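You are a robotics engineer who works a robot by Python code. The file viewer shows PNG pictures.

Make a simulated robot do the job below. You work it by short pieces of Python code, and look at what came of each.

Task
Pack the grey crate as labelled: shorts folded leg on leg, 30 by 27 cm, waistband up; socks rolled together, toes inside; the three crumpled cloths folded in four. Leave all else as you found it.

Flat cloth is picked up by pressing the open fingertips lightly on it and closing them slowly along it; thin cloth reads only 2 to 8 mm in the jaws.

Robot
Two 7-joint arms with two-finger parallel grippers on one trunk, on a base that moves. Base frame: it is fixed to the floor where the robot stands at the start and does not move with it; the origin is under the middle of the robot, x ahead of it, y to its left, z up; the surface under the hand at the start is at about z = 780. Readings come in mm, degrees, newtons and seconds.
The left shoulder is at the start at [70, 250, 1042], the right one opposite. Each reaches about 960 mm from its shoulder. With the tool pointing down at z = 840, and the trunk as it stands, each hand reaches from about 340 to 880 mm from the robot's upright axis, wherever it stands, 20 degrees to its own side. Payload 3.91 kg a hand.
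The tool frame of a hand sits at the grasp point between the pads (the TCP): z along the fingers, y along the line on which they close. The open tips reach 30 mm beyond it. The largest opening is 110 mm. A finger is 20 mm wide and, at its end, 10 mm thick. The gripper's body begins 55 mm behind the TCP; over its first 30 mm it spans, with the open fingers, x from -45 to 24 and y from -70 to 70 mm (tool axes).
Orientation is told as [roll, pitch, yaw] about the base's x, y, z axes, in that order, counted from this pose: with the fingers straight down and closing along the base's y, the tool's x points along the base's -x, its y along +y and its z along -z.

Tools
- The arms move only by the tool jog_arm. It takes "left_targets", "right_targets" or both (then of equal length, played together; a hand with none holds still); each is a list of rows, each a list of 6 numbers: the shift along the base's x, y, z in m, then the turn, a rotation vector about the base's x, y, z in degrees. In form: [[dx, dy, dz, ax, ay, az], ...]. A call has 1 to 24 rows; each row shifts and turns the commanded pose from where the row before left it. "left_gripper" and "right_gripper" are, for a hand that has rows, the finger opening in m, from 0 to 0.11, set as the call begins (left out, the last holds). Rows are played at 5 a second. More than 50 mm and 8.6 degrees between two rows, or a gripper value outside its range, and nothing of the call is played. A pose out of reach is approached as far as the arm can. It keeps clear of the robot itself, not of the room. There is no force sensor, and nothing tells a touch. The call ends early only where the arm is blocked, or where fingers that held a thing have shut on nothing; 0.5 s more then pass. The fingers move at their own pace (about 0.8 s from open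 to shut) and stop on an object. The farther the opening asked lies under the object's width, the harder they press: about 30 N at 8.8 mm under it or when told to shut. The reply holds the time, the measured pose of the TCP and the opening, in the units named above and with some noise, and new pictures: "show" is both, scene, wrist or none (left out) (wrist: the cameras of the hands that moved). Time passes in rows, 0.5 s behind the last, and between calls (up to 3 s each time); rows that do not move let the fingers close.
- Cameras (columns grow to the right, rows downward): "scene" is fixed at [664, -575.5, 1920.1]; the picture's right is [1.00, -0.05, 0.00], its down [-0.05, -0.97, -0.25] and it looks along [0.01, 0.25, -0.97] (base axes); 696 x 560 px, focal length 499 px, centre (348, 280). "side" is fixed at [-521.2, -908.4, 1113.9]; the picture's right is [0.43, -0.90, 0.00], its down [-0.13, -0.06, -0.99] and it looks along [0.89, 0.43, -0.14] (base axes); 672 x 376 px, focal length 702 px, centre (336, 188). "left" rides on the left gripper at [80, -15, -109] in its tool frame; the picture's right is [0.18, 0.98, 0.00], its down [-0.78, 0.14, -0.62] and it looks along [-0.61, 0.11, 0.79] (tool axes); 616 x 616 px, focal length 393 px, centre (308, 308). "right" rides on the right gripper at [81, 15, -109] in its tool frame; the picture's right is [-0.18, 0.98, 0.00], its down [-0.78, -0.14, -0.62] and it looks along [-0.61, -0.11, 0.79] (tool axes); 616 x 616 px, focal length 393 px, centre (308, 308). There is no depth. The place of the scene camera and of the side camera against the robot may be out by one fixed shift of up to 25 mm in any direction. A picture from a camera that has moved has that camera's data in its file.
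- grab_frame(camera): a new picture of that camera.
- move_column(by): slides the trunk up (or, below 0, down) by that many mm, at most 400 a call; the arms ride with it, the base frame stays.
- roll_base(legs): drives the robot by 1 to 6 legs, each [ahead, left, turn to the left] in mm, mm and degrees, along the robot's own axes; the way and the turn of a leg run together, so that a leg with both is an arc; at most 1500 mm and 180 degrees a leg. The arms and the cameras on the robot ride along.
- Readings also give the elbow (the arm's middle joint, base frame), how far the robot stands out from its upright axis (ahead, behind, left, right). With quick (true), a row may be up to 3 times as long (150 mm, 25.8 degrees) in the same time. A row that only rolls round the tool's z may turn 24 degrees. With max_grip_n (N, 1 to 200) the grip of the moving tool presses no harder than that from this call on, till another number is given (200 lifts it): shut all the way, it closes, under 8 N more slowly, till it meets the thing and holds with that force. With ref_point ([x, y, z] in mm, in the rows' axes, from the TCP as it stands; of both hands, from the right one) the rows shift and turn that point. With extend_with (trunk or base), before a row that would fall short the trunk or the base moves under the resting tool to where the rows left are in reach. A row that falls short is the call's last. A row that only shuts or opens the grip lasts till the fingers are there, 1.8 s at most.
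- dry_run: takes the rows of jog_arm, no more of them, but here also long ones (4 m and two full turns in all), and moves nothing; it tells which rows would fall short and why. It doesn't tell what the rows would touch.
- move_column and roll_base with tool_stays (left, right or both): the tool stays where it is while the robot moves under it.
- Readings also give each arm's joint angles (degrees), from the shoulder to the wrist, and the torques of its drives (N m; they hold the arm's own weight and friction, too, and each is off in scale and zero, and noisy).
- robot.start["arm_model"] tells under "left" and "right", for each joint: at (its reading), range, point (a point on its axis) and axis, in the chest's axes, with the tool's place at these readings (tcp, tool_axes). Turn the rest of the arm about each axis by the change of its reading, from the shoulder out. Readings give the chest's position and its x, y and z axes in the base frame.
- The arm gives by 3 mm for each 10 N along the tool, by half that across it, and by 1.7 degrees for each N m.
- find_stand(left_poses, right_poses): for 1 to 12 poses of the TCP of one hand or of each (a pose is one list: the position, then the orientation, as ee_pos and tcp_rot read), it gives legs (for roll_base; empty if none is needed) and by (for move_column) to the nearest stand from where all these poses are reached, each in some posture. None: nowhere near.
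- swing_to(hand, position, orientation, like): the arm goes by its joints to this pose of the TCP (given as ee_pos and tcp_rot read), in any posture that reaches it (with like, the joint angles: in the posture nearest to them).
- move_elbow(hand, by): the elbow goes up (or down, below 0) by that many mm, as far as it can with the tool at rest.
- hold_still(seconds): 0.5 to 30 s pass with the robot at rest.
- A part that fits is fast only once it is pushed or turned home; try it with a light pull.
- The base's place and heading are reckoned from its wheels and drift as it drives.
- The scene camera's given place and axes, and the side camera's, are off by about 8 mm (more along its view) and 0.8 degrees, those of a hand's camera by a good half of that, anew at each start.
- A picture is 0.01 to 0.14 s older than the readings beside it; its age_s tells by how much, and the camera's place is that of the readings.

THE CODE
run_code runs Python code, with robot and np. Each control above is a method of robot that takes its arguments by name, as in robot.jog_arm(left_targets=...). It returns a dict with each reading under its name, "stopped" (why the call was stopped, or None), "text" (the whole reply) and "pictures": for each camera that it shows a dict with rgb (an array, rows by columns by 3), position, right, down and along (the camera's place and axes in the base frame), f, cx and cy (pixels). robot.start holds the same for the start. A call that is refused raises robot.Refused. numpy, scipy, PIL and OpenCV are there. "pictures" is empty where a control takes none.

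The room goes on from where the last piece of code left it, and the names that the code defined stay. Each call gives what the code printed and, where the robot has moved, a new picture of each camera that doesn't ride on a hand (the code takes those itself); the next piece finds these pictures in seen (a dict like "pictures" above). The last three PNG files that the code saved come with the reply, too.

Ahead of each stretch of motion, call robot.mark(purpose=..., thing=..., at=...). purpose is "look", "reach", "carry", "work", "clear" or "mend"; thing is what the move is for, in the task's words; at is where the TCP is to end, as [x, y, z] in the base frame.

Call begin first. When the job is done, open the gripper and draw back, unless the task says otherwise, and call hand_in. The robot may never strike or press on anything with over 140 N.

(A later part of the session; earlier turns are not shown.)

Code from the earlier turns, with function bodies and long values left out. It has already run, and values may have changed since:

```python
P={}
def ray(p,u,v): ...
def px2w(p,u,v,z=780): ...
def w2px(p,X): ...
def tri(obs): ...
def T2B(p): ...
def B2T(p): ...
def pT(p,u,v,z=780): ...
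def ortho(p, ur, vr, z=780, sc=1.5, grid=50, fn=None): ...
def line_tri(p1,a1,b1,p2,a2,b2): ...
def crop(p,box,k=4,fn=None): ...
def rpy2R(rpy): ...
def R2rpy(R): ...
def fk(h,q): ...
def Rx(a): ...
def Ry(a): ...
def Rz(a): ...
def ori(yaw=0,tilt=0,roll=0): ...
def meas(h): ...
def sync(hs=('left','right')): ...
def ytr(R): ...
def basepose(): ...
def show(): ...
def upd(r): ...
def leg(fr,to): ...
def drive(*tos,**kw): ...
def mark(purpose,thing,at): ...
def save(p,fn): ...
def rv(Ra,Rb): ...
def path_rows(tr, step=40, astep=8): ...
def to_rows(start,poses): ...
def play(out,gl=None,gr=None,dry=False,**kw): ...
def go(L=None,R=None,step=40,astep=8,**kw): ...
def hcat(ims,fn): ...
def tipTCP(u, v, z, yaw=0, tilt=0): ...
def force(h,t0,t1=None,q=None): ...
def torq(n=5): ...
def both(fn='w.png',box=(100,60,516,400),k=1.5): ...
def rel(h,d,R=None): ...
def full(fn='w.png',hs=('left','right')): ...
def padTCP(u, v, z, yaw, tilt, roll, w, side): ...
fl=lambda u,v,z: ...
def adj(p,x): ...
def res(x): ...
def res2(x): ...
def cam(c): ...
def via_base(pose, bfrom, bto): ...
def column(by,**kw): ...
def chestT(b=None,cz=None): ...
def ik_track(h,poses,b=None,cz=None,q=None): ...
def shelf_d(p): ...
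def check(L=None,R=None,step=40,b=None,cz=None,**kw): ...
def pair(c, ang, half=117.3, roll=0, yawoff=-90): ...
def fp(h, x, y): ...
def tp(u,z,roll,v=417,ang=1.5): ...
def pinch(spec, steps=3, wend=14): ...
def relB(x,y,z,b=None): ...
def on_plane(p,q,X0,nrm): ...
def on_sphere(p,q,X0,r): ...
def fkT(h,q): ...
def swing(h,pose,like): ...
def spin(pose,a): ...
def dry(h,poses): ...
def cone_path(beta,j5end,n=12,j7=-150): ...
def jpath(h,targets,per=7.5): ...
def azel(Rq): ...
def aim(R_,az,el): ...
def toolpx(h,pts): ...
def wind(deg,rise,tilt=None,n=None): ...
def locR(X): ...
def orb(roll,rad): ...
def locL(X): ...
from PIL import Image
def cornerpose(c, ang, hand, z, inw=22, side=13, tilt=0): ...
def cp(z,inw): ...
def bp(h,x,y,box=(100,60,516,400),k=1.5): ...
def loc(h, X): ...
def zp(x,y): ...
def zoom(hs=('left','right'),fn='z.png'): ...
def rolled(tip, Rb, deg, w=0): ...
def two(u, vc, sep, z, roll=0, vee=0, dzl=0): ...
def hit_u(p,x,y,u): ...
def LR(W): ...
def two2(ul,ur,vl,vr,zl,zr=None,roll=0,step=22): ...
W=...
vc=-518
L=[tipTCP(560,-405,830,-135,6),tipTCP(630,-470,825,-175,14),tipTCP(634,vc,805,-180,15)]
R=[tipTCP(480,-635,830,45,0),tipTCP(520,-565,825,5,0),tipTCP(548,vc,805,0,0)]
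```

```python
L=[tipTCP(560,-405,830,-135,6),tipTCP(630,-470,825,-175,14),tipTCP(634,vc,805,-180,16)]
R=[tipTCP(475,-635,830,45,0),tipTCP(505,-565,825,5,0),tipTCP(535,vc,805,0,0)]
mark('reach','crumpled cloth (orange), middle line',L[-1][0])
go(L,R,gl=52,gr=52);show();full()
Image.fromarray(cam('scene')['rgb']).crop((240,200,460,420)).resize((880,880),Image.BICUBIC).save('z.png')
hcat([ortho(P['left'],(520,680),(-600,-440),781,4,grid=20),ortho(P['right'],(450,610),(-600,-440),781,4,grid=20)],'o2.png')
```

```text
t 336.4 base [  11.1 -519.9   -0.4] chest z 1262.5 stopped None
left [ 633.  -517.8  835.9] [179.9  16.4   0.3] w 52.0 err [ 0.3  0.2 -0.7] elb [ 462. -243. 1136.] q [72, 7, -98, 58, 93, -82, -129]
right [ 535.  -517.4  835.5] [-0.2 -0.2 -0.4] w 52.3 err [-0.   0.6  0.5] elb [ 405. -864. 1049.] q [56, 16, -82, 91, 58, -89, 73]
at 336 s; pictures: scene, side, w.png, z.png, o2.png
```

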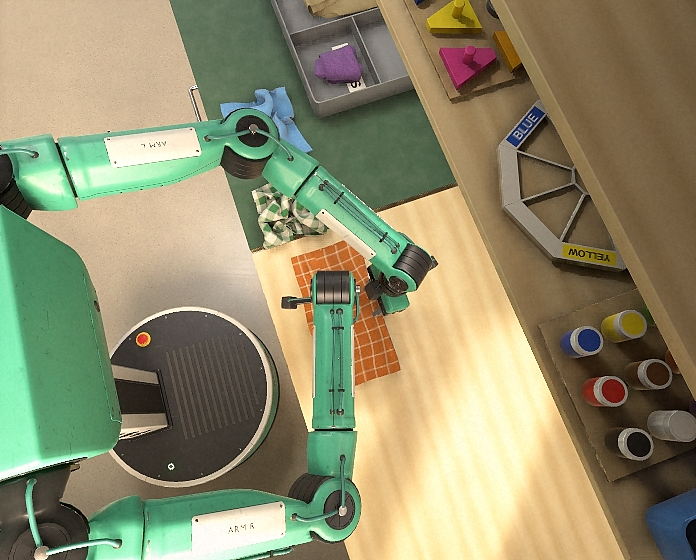

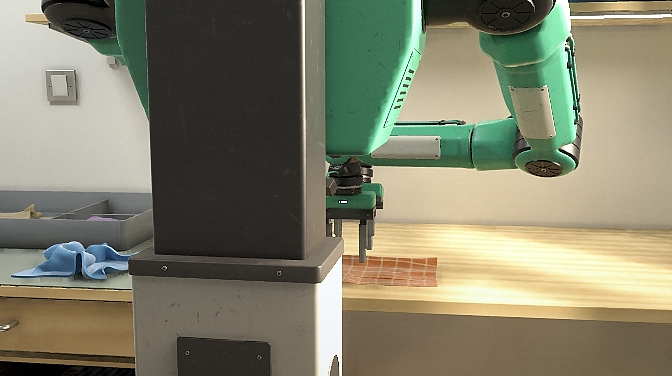

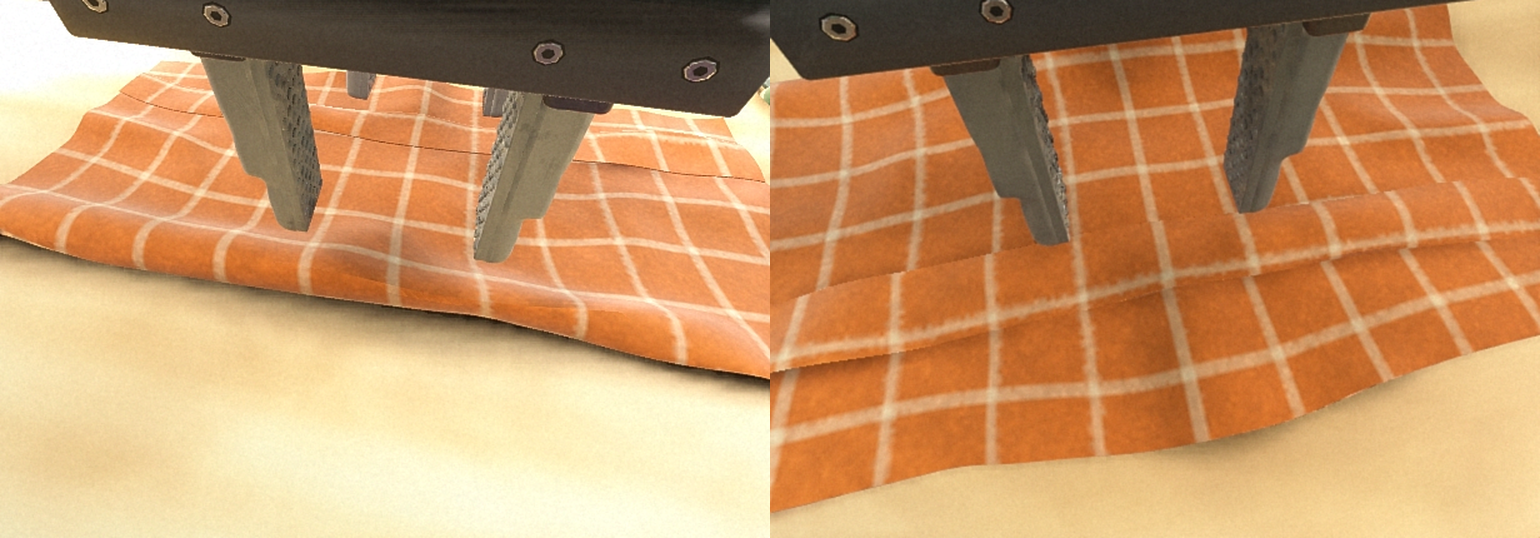

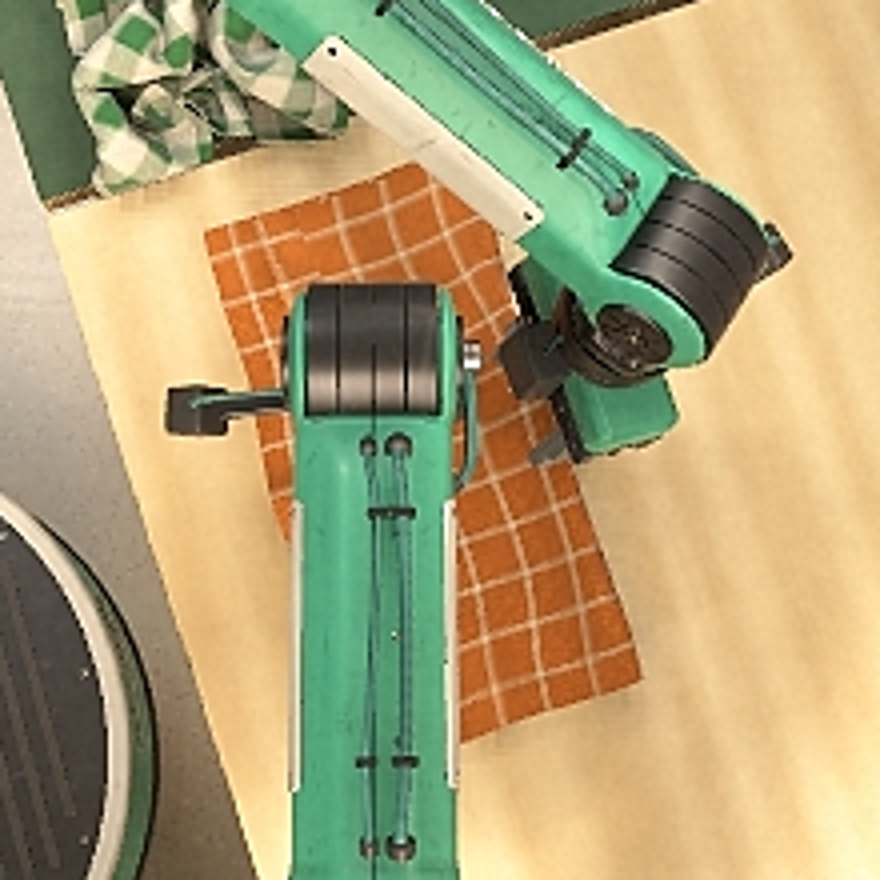

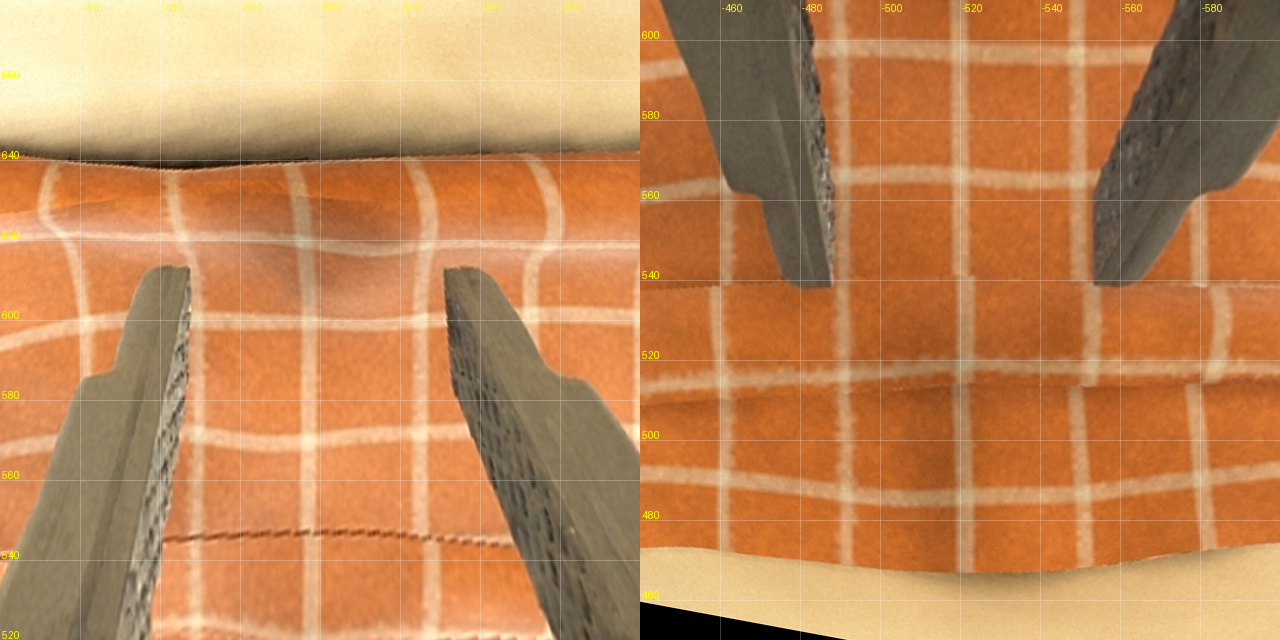

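```python
L=[tipTCP(633,-519,790,-180,24)+(10,),tipTCP(633,-519,778.3,-180,24)+(5,)]
R=[tipTCP(552,-522,795,0,0)+(10,),tipTCP(555,-522,779.6,0,0)+(5,)]
mark('work','crumpled cloth (orange): smooth the hem',tipTCP(505,-522,780)[0])
go(L,R);show()
go(None,[tipTCP(525,-522,779.6,0,0)+(6,)]);show();full()
ortho(cam('scene'),(420,740),(-730,-300),780,3,fn='o.png')
```

```text
t 338.2 base [  11.1 -519.9   -0.4] chest z 1262.3 stopped None
left [ 636.3 -519.6  810.6] [179.8  24.    0.5] w 51.8 err [ 0.2 -0.6  0.8] elb [ 455. -282. 1115.] q [69, 1, -96, 44, 96, -87, -138]
right [ 554.8 -521.4  810.4] [-0.1 -0.1 -0.3] w 52.2 err [-0.2  0.6  0.8] elb [ 403. -857. 1043.] q [56, 15, -82, 85, 57, -86, 69]
t 339.8 base [  11.1 -519.9   -0.4] chest z 1261.8 stopped None
left [ 636.8 -519.4  810.5] [179.9  24.2   0.3] w 51.8 err [ 0.7 -0.4  0.7] elb [ 454. -283. 1115.] q [69, 1, -96, 44, 96, -88, -138]
right [ 525.2 -520.9  810.9] [-0.1 -0.  -0.1] w 52.2 err [0.2 1.1 1.3] elb [ 398. -867. 1039.] q [54, 17, -84, 91, 56, -86, 73]
at 340 s; pictures: scene, side, w.png, o.png
```

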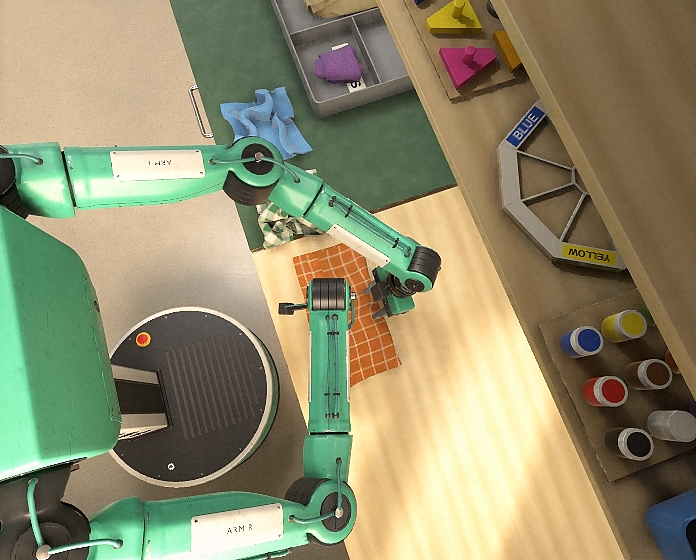

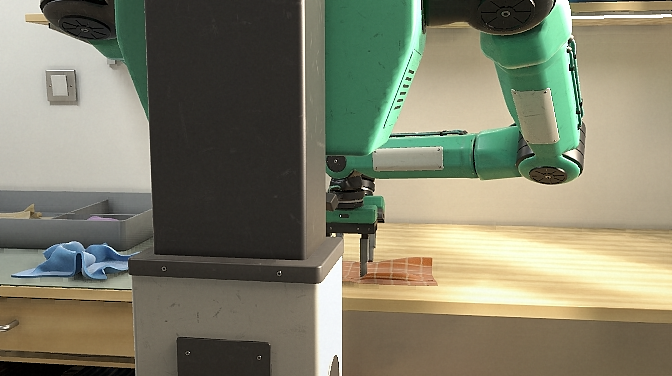

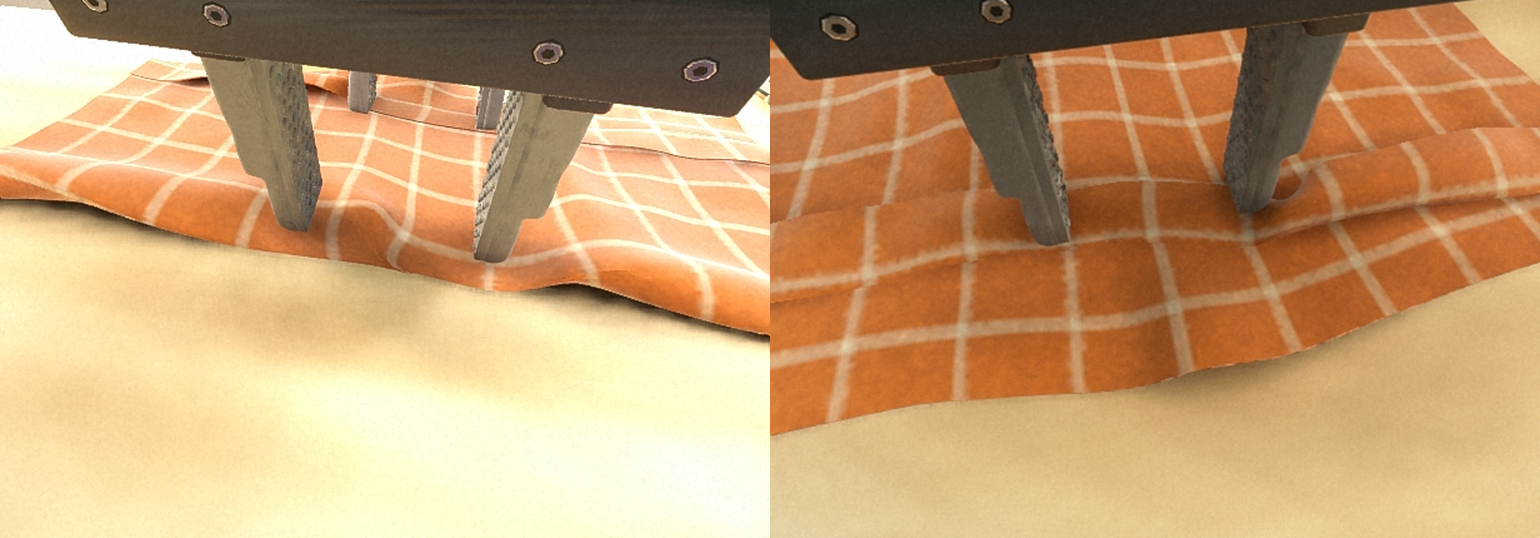

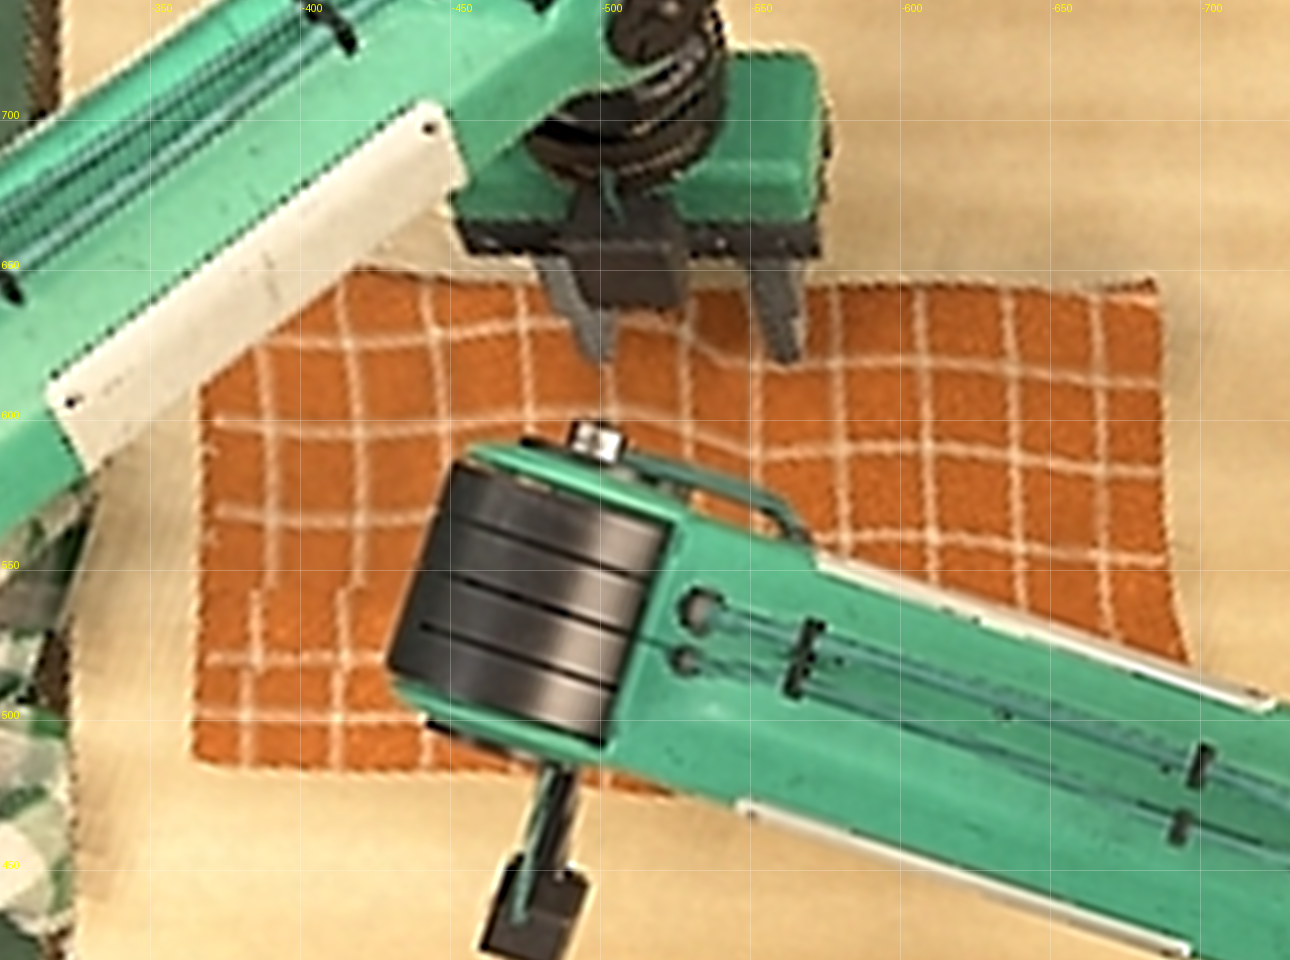

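```python
a=Image.fromarray(cam('right')['rgb']).crop((100,160,500,360)).rotate(180).resize((1400,700),Image.BICUBIC);a.save('z.png')
b=Image.fromarray(cam('left')['rgb']).crop((100,280,520,400)).rotate(180).resize((1470,420),Image.BICUBIC);b.save('z0.png')
ortho(P['right'],(450,620),(-680,-380),781,4,grid=20,fn='o2.png')
```

```text
at 340 s; pictures: z.png, z0.png, o2.png
```

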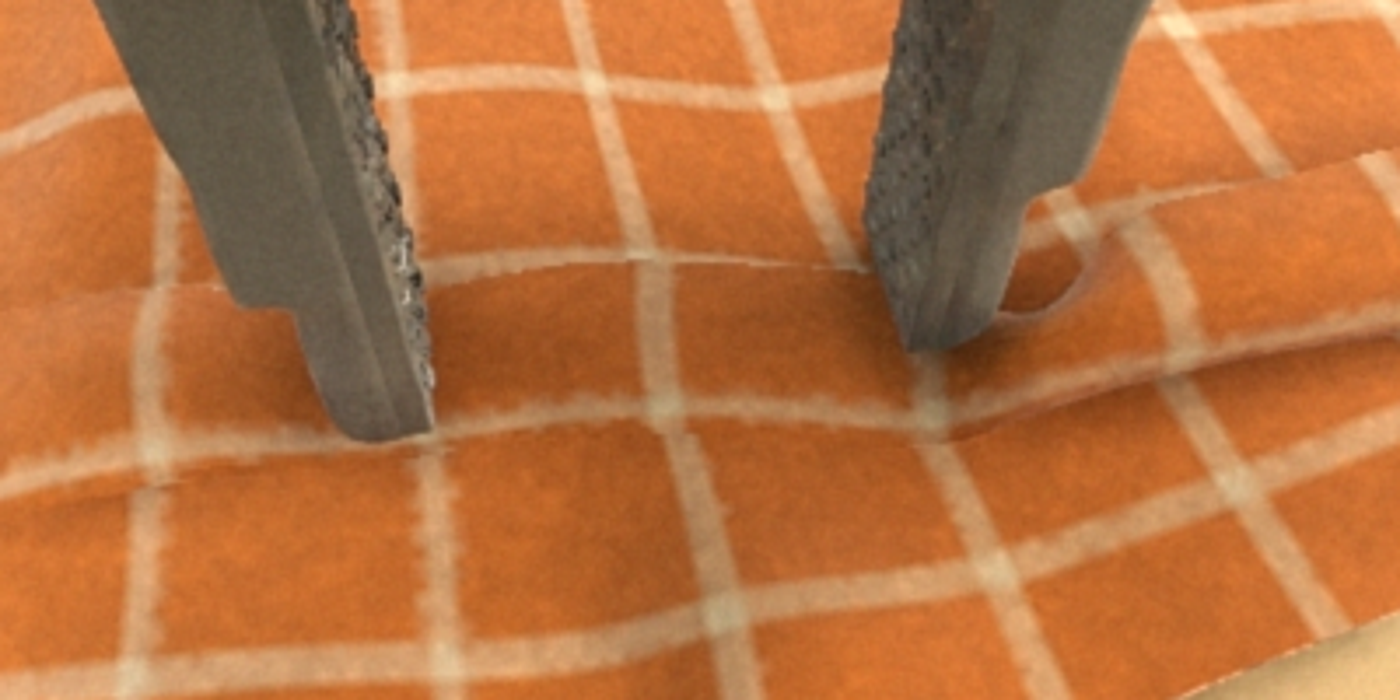

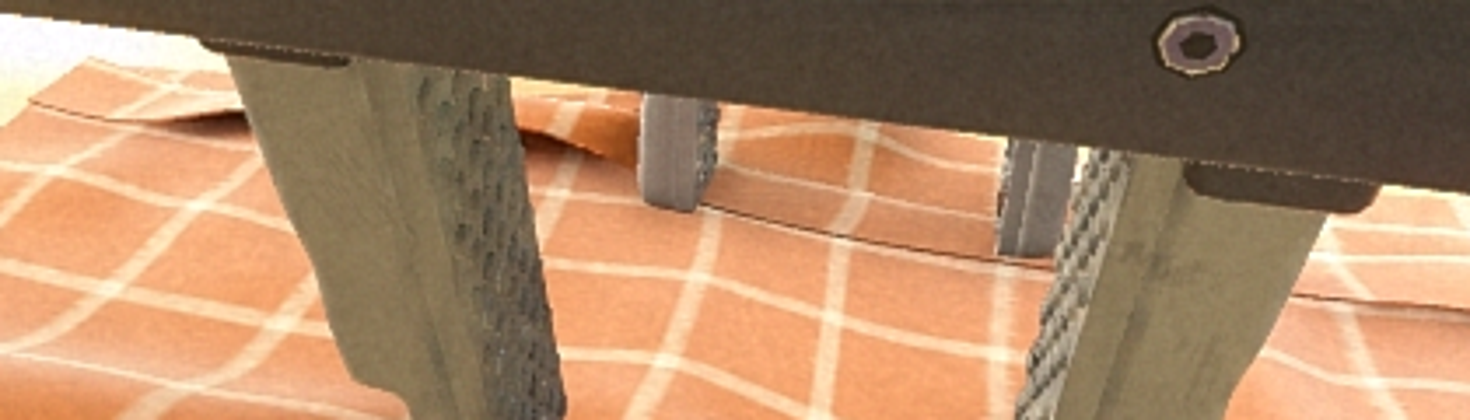

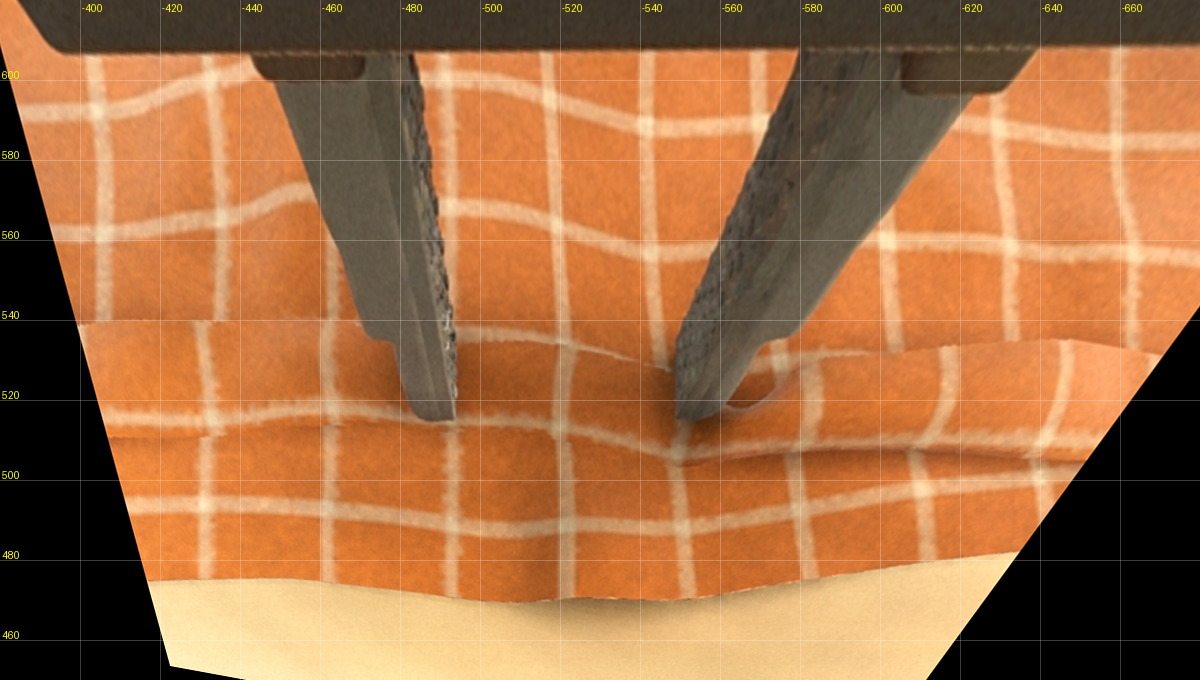

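```python
def fing(u,v,z,yaw,roll,w,side,tilt=0):
    # TCP for the middle of the fingertip on tool-y side (+1/-1) to be at (u,v,z)
    R=ori(yaw,tilt,roll);return np.array([u,v,z])-(R[:,2]*30+R[:,1]*side*(w/2+4)),R
R=[fing(525,-552,780.2,0,3,52,-1)+(5,),fing(523,-556,780.2,-35,3,52,-1)+(5,),fing(515,-580,781,-35,3,52,-1)+(6,),fing(510,-600,782,-35,3,52,-1)+(8,)]
mark('work','crumpled cloth (orange): smooth the hem',R[-1][0])
go(None,R);show();full()
ortho(cam('scene'),(420,740),(-730,-300),780,3,fn='o.png')
```

```text
t 343.3 base [  11.1 -519.9   -0.4] chest z 1262.5 stopped None
left [ 637.2 -519.5  810.6] [179.9  24.1   0.2] w 51.8 err [ 1.1 -0.5  0.8] elb [ 454. -283. 1115.] q [69, 1, -96, 44, 96, -88, -138]
right [ 526.2 -576.9  813.3] [-35.   -0.1   2.9] w 52.3 err [-0.  -0.2 -0.2] elb [ 360. -920. 1019.] q [48, 24, -76, 97, 52, -87, 102]
at 343 s; pictures: scene, side, w.png, o.png
```

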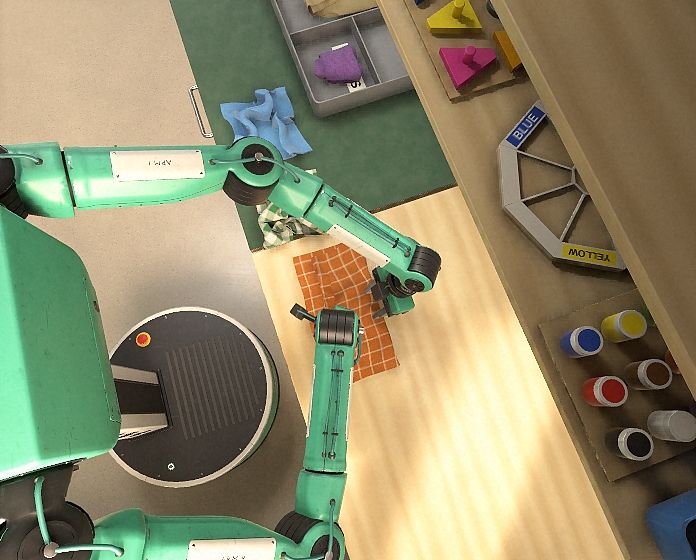

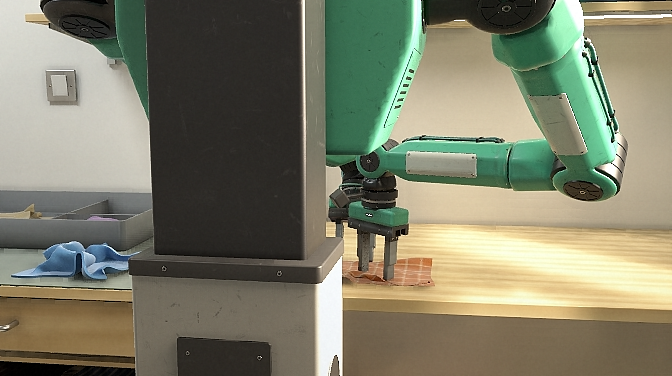

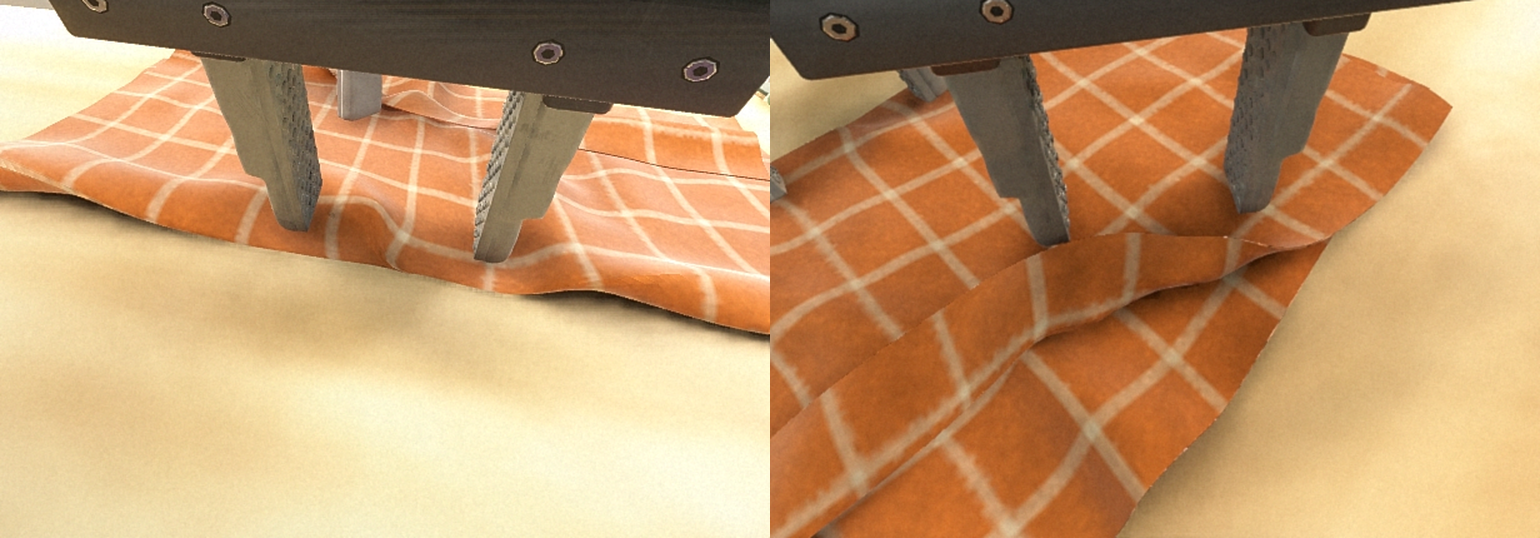

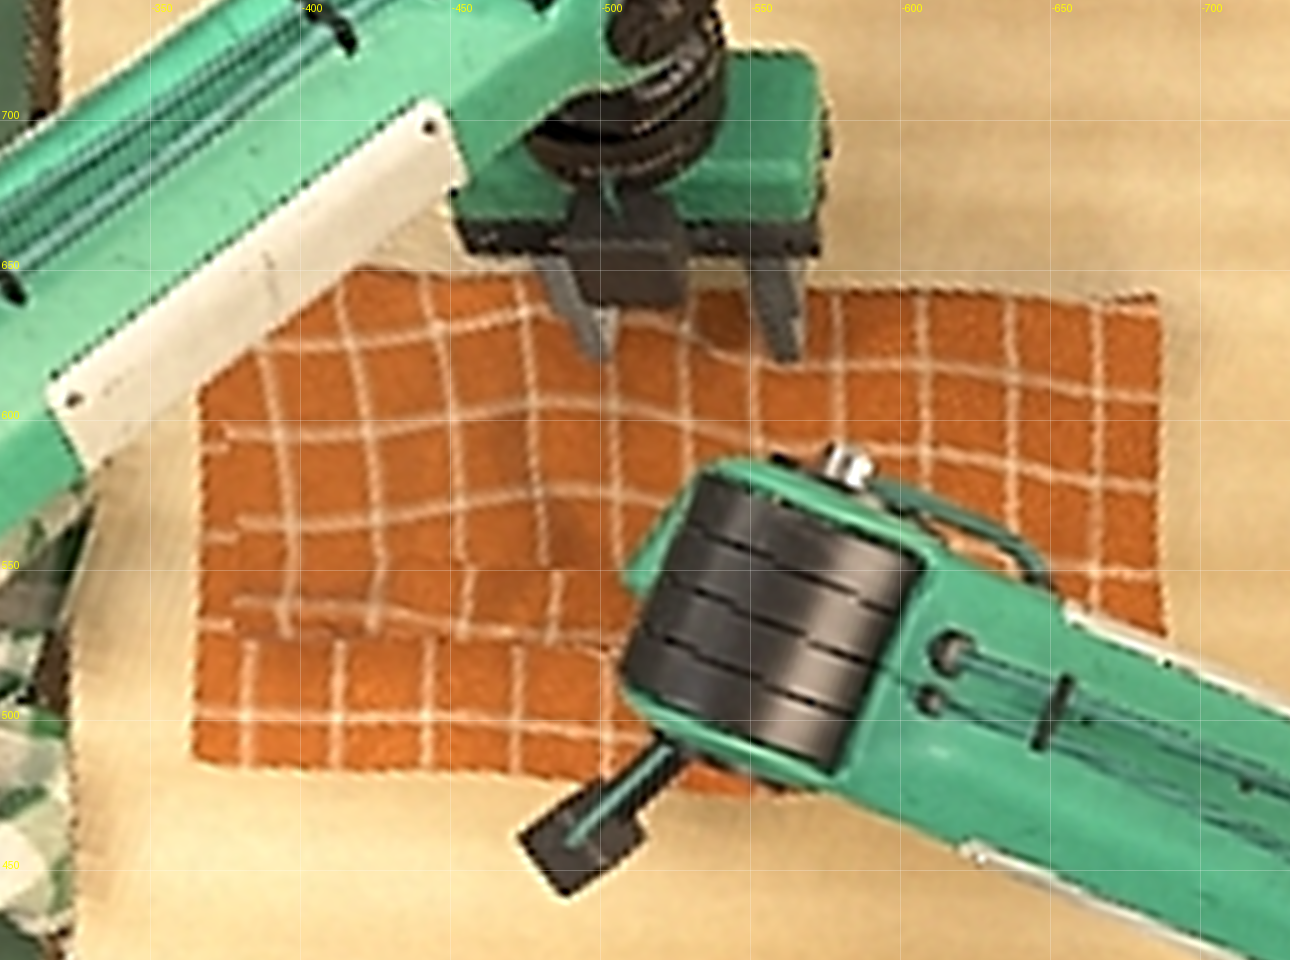

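```python
R=[fing(508,-598,783,-15,18,52,-1)+(8,),fing(503,-560,783,5,32,52,-1)+(10,),fing(506,-500,783,10,36,52,-1)+(12,)]
check(None,R)
mark('work','crumpled cloth (orange): smooth the hem',R[-1][0])
go(None,R);show();full()
ortho(cam('scene'),(420,740),(-730,-300),780,3,fn='o.png')
```

```text
right n 13 ikerr 0 shelf: elb 457 wr 345 cam 448 | elb vmin -972 zmin 1009 cam zmin 913 end [ 346. -927. 1009.] | lim [111.  49.  72.  41.  90.  32.  75.] q [ 45.  26. -74.  94.  74. -59.  46.]
dry 13 every row is in reach
t 346.4 base [  11.1 -519.9   -0.4] chest z 1262.9 stopped None
left [ 637.2 -519.4  810.6] [179.9  24.1   0.2] w 51.8 err [ 1.1 -0.4  0.8] elb [ 455. -284. 1115.] q [69, 1, -96, 44, 96, -88, -138]
right [ 504.8 -493.5  826.1] [10.  -0.3 35.7] w 52.2 err [-0.1 -0.1  1.2] elb [ 347. -929. 1011.] q [46, 26, -74, 95, 74, -60, 48]
at 346 s; pictures: scene, side, w.png, o.png
```

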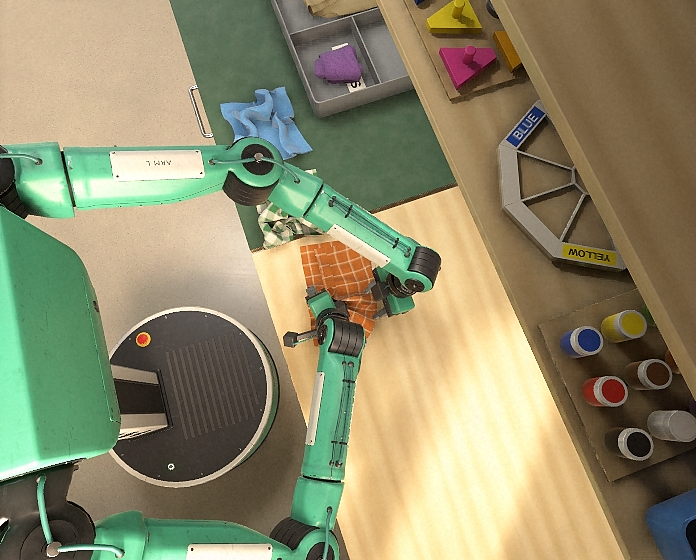

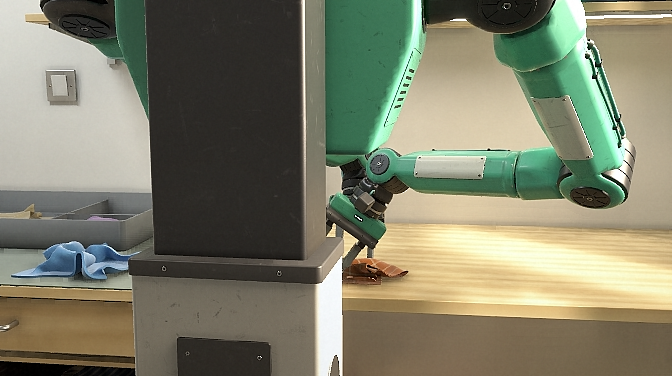

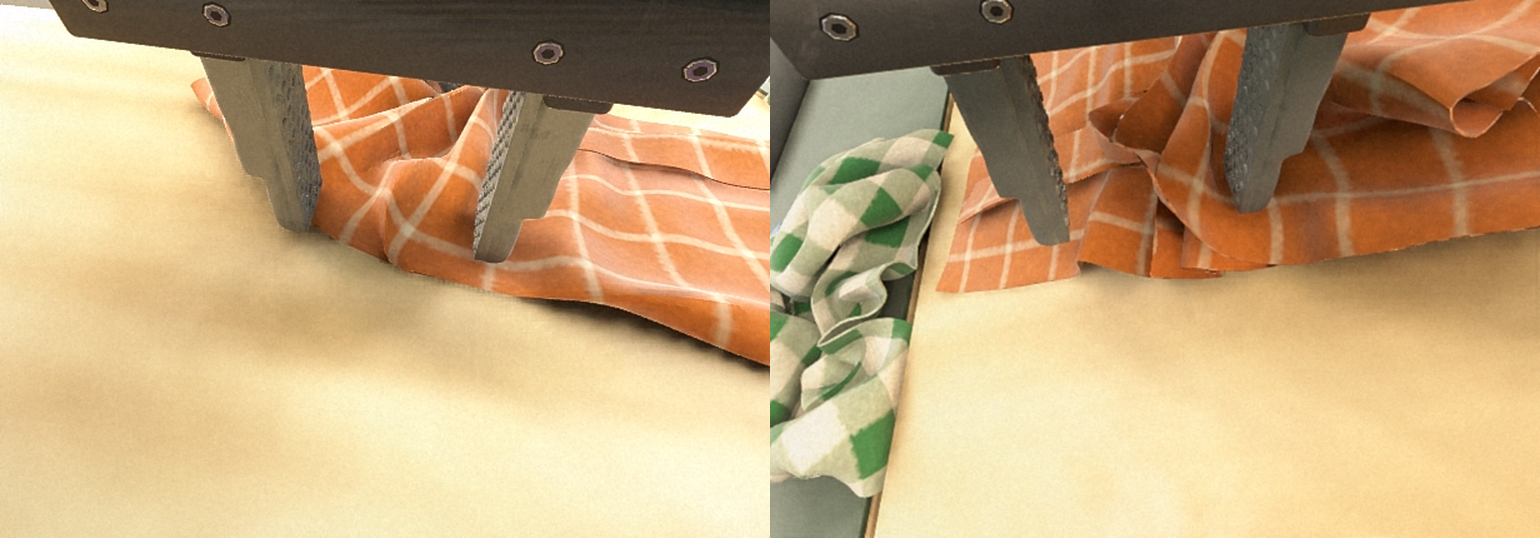

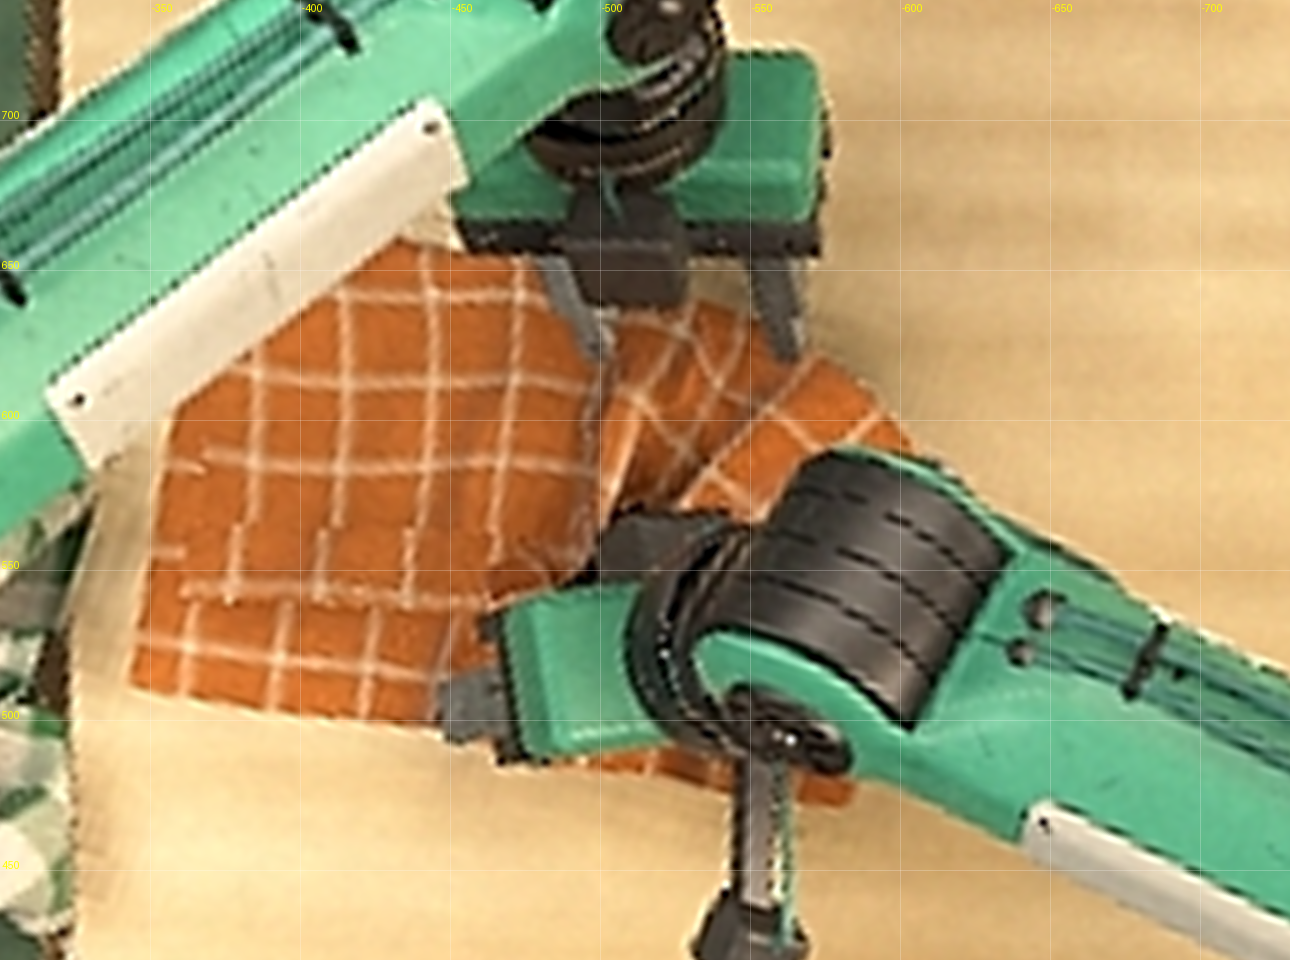

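```python
R=[fing(503,-560,782.6,5,36,52,-1)+(12,),fing(508,-600,782.6,0,36,52,-1)+(10,)]
mark('mend','crumpled cloth (orange): bunched by the finger',R[-1][0])
go(None,R);show();full()
ortho(cam('scene'),(420,740),(-730,-300),780,3,fn='o.png')
```

```text
t 348.8 base [  11.1 -519.9   -0.4] chest z 1263.2 stopped None
left [ 637.1 -519.4  810.6] [179.9  24.1   0.2] w 52.0 err [ 1.  -0.4  0.8] elb [ 454. -284. 1115.] q [69, 1, -96, 43, 96, -87, -138]
right [ 507.6 -593.3  826.1] [-0.  -0.1 36. ] w 51.7 err [-0.4  0.1  1.6] elb [  300. -1009.  1029.] q [42, 39, -71, 102, 74, -55, 50]
at 349 s; pictures: scene, side, w.png, o.png
```

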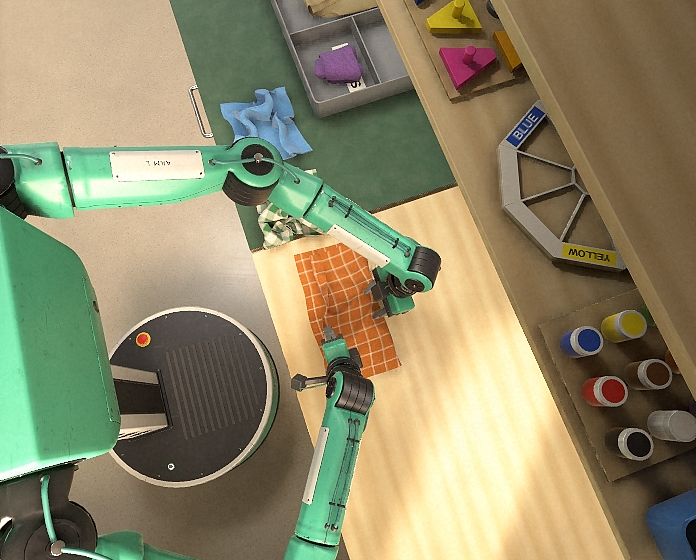

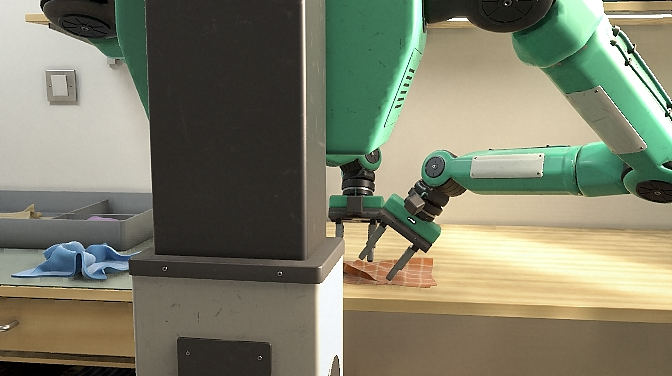

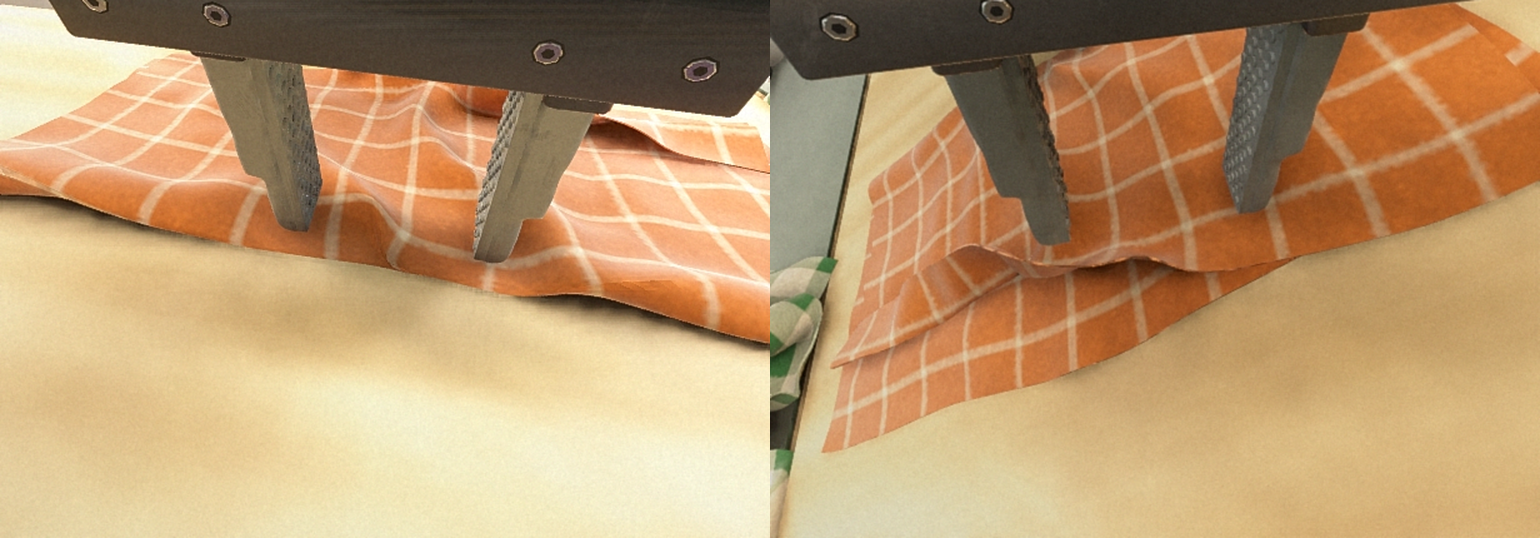

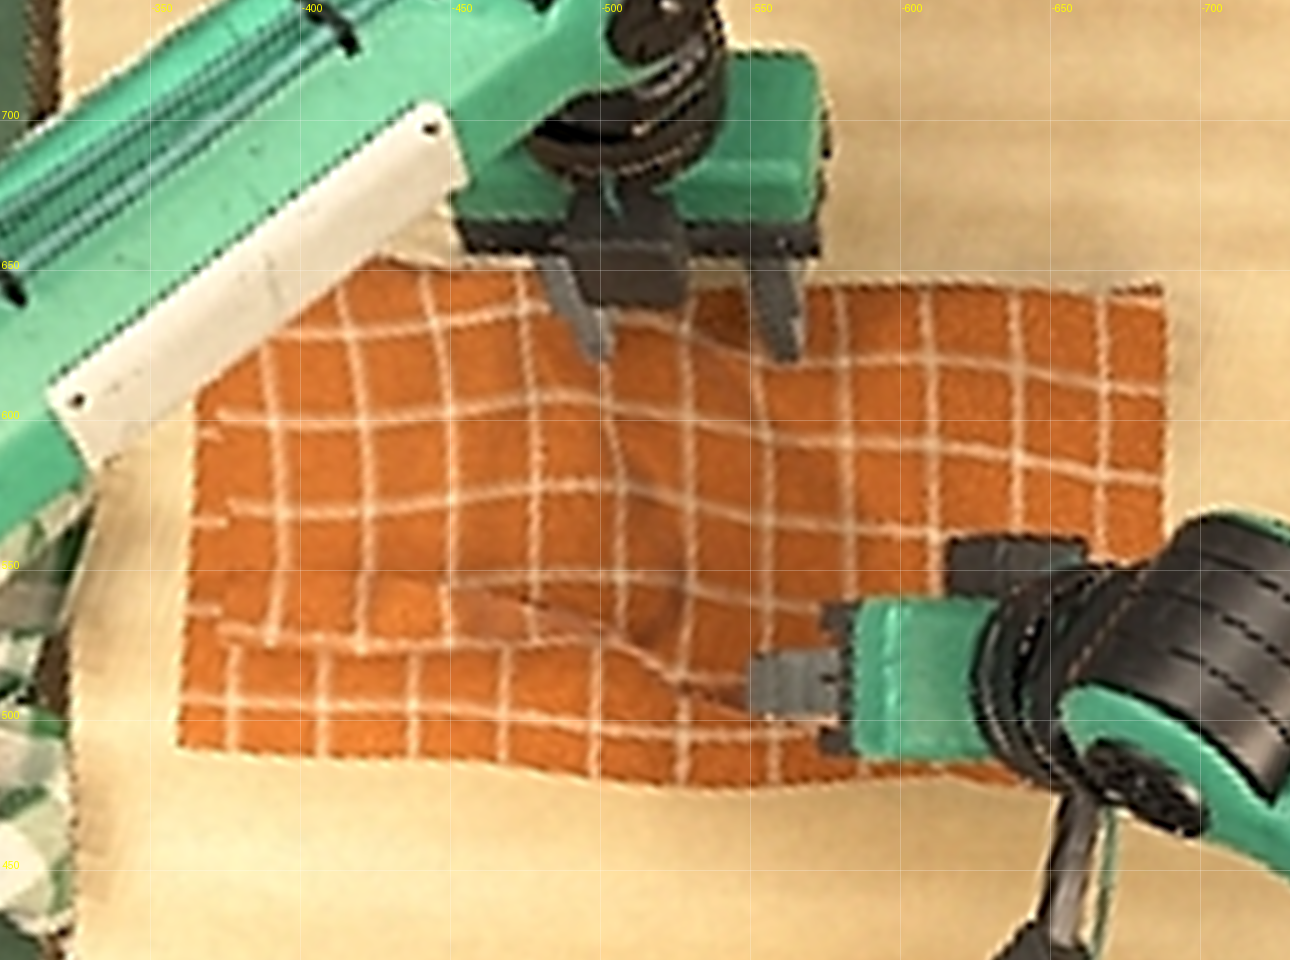

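```python
R=[fing(510,-600,791,0,36,52,-1)+(8,),fing(522,-535,792,8,36,52,-1)+(20,),fing(519,-480,790,10,38,52,-1)+(12,),fing(517,-440,789.5,10,40,52,-1)+(12,)]
check(None,R)
mark('work','crumpled cloth (orange): smooth the hem',R[-1][0])
go(None,R);show();full()
ortho(cam('scene'),(420,740),(-730,-300),780,3,fn='o.png')
```

```text
right n 15 ikerr 0 shelf: elb 462 wr 343 cam 448 | elb vmin -1009 zmin 1002 cam zmin 915 end [ 361. -882. 1002.] | lim [108.  42.  73.  42.  87.  56. 122.] q [ 46.  19. -74.  88.  76. -57.  45.]
dry 15 every row is in reach
t 352.4 base [  11.1 -519.9   -0.4] chest z 1262.0 stopped None
left [ 636.7 -519.6  810.6] [179.9  24.1   0.2] w 52.0 err [ 0.7 -0.6  0.8] elb [ 454. -283. 1115.] q [69, 1, -96, 44, 96, -88, -138]
right [ 516.1 -436.8  831.7] [10.  -0.2 39.6] w 52.3 err [-0.2 -0.5 -0.1] elb [ 361. -883. 1001.] q [46, 19, -74, 90, 75, -58, 47]
at 352 s; pictures: scene, side, w.png, o.png
```

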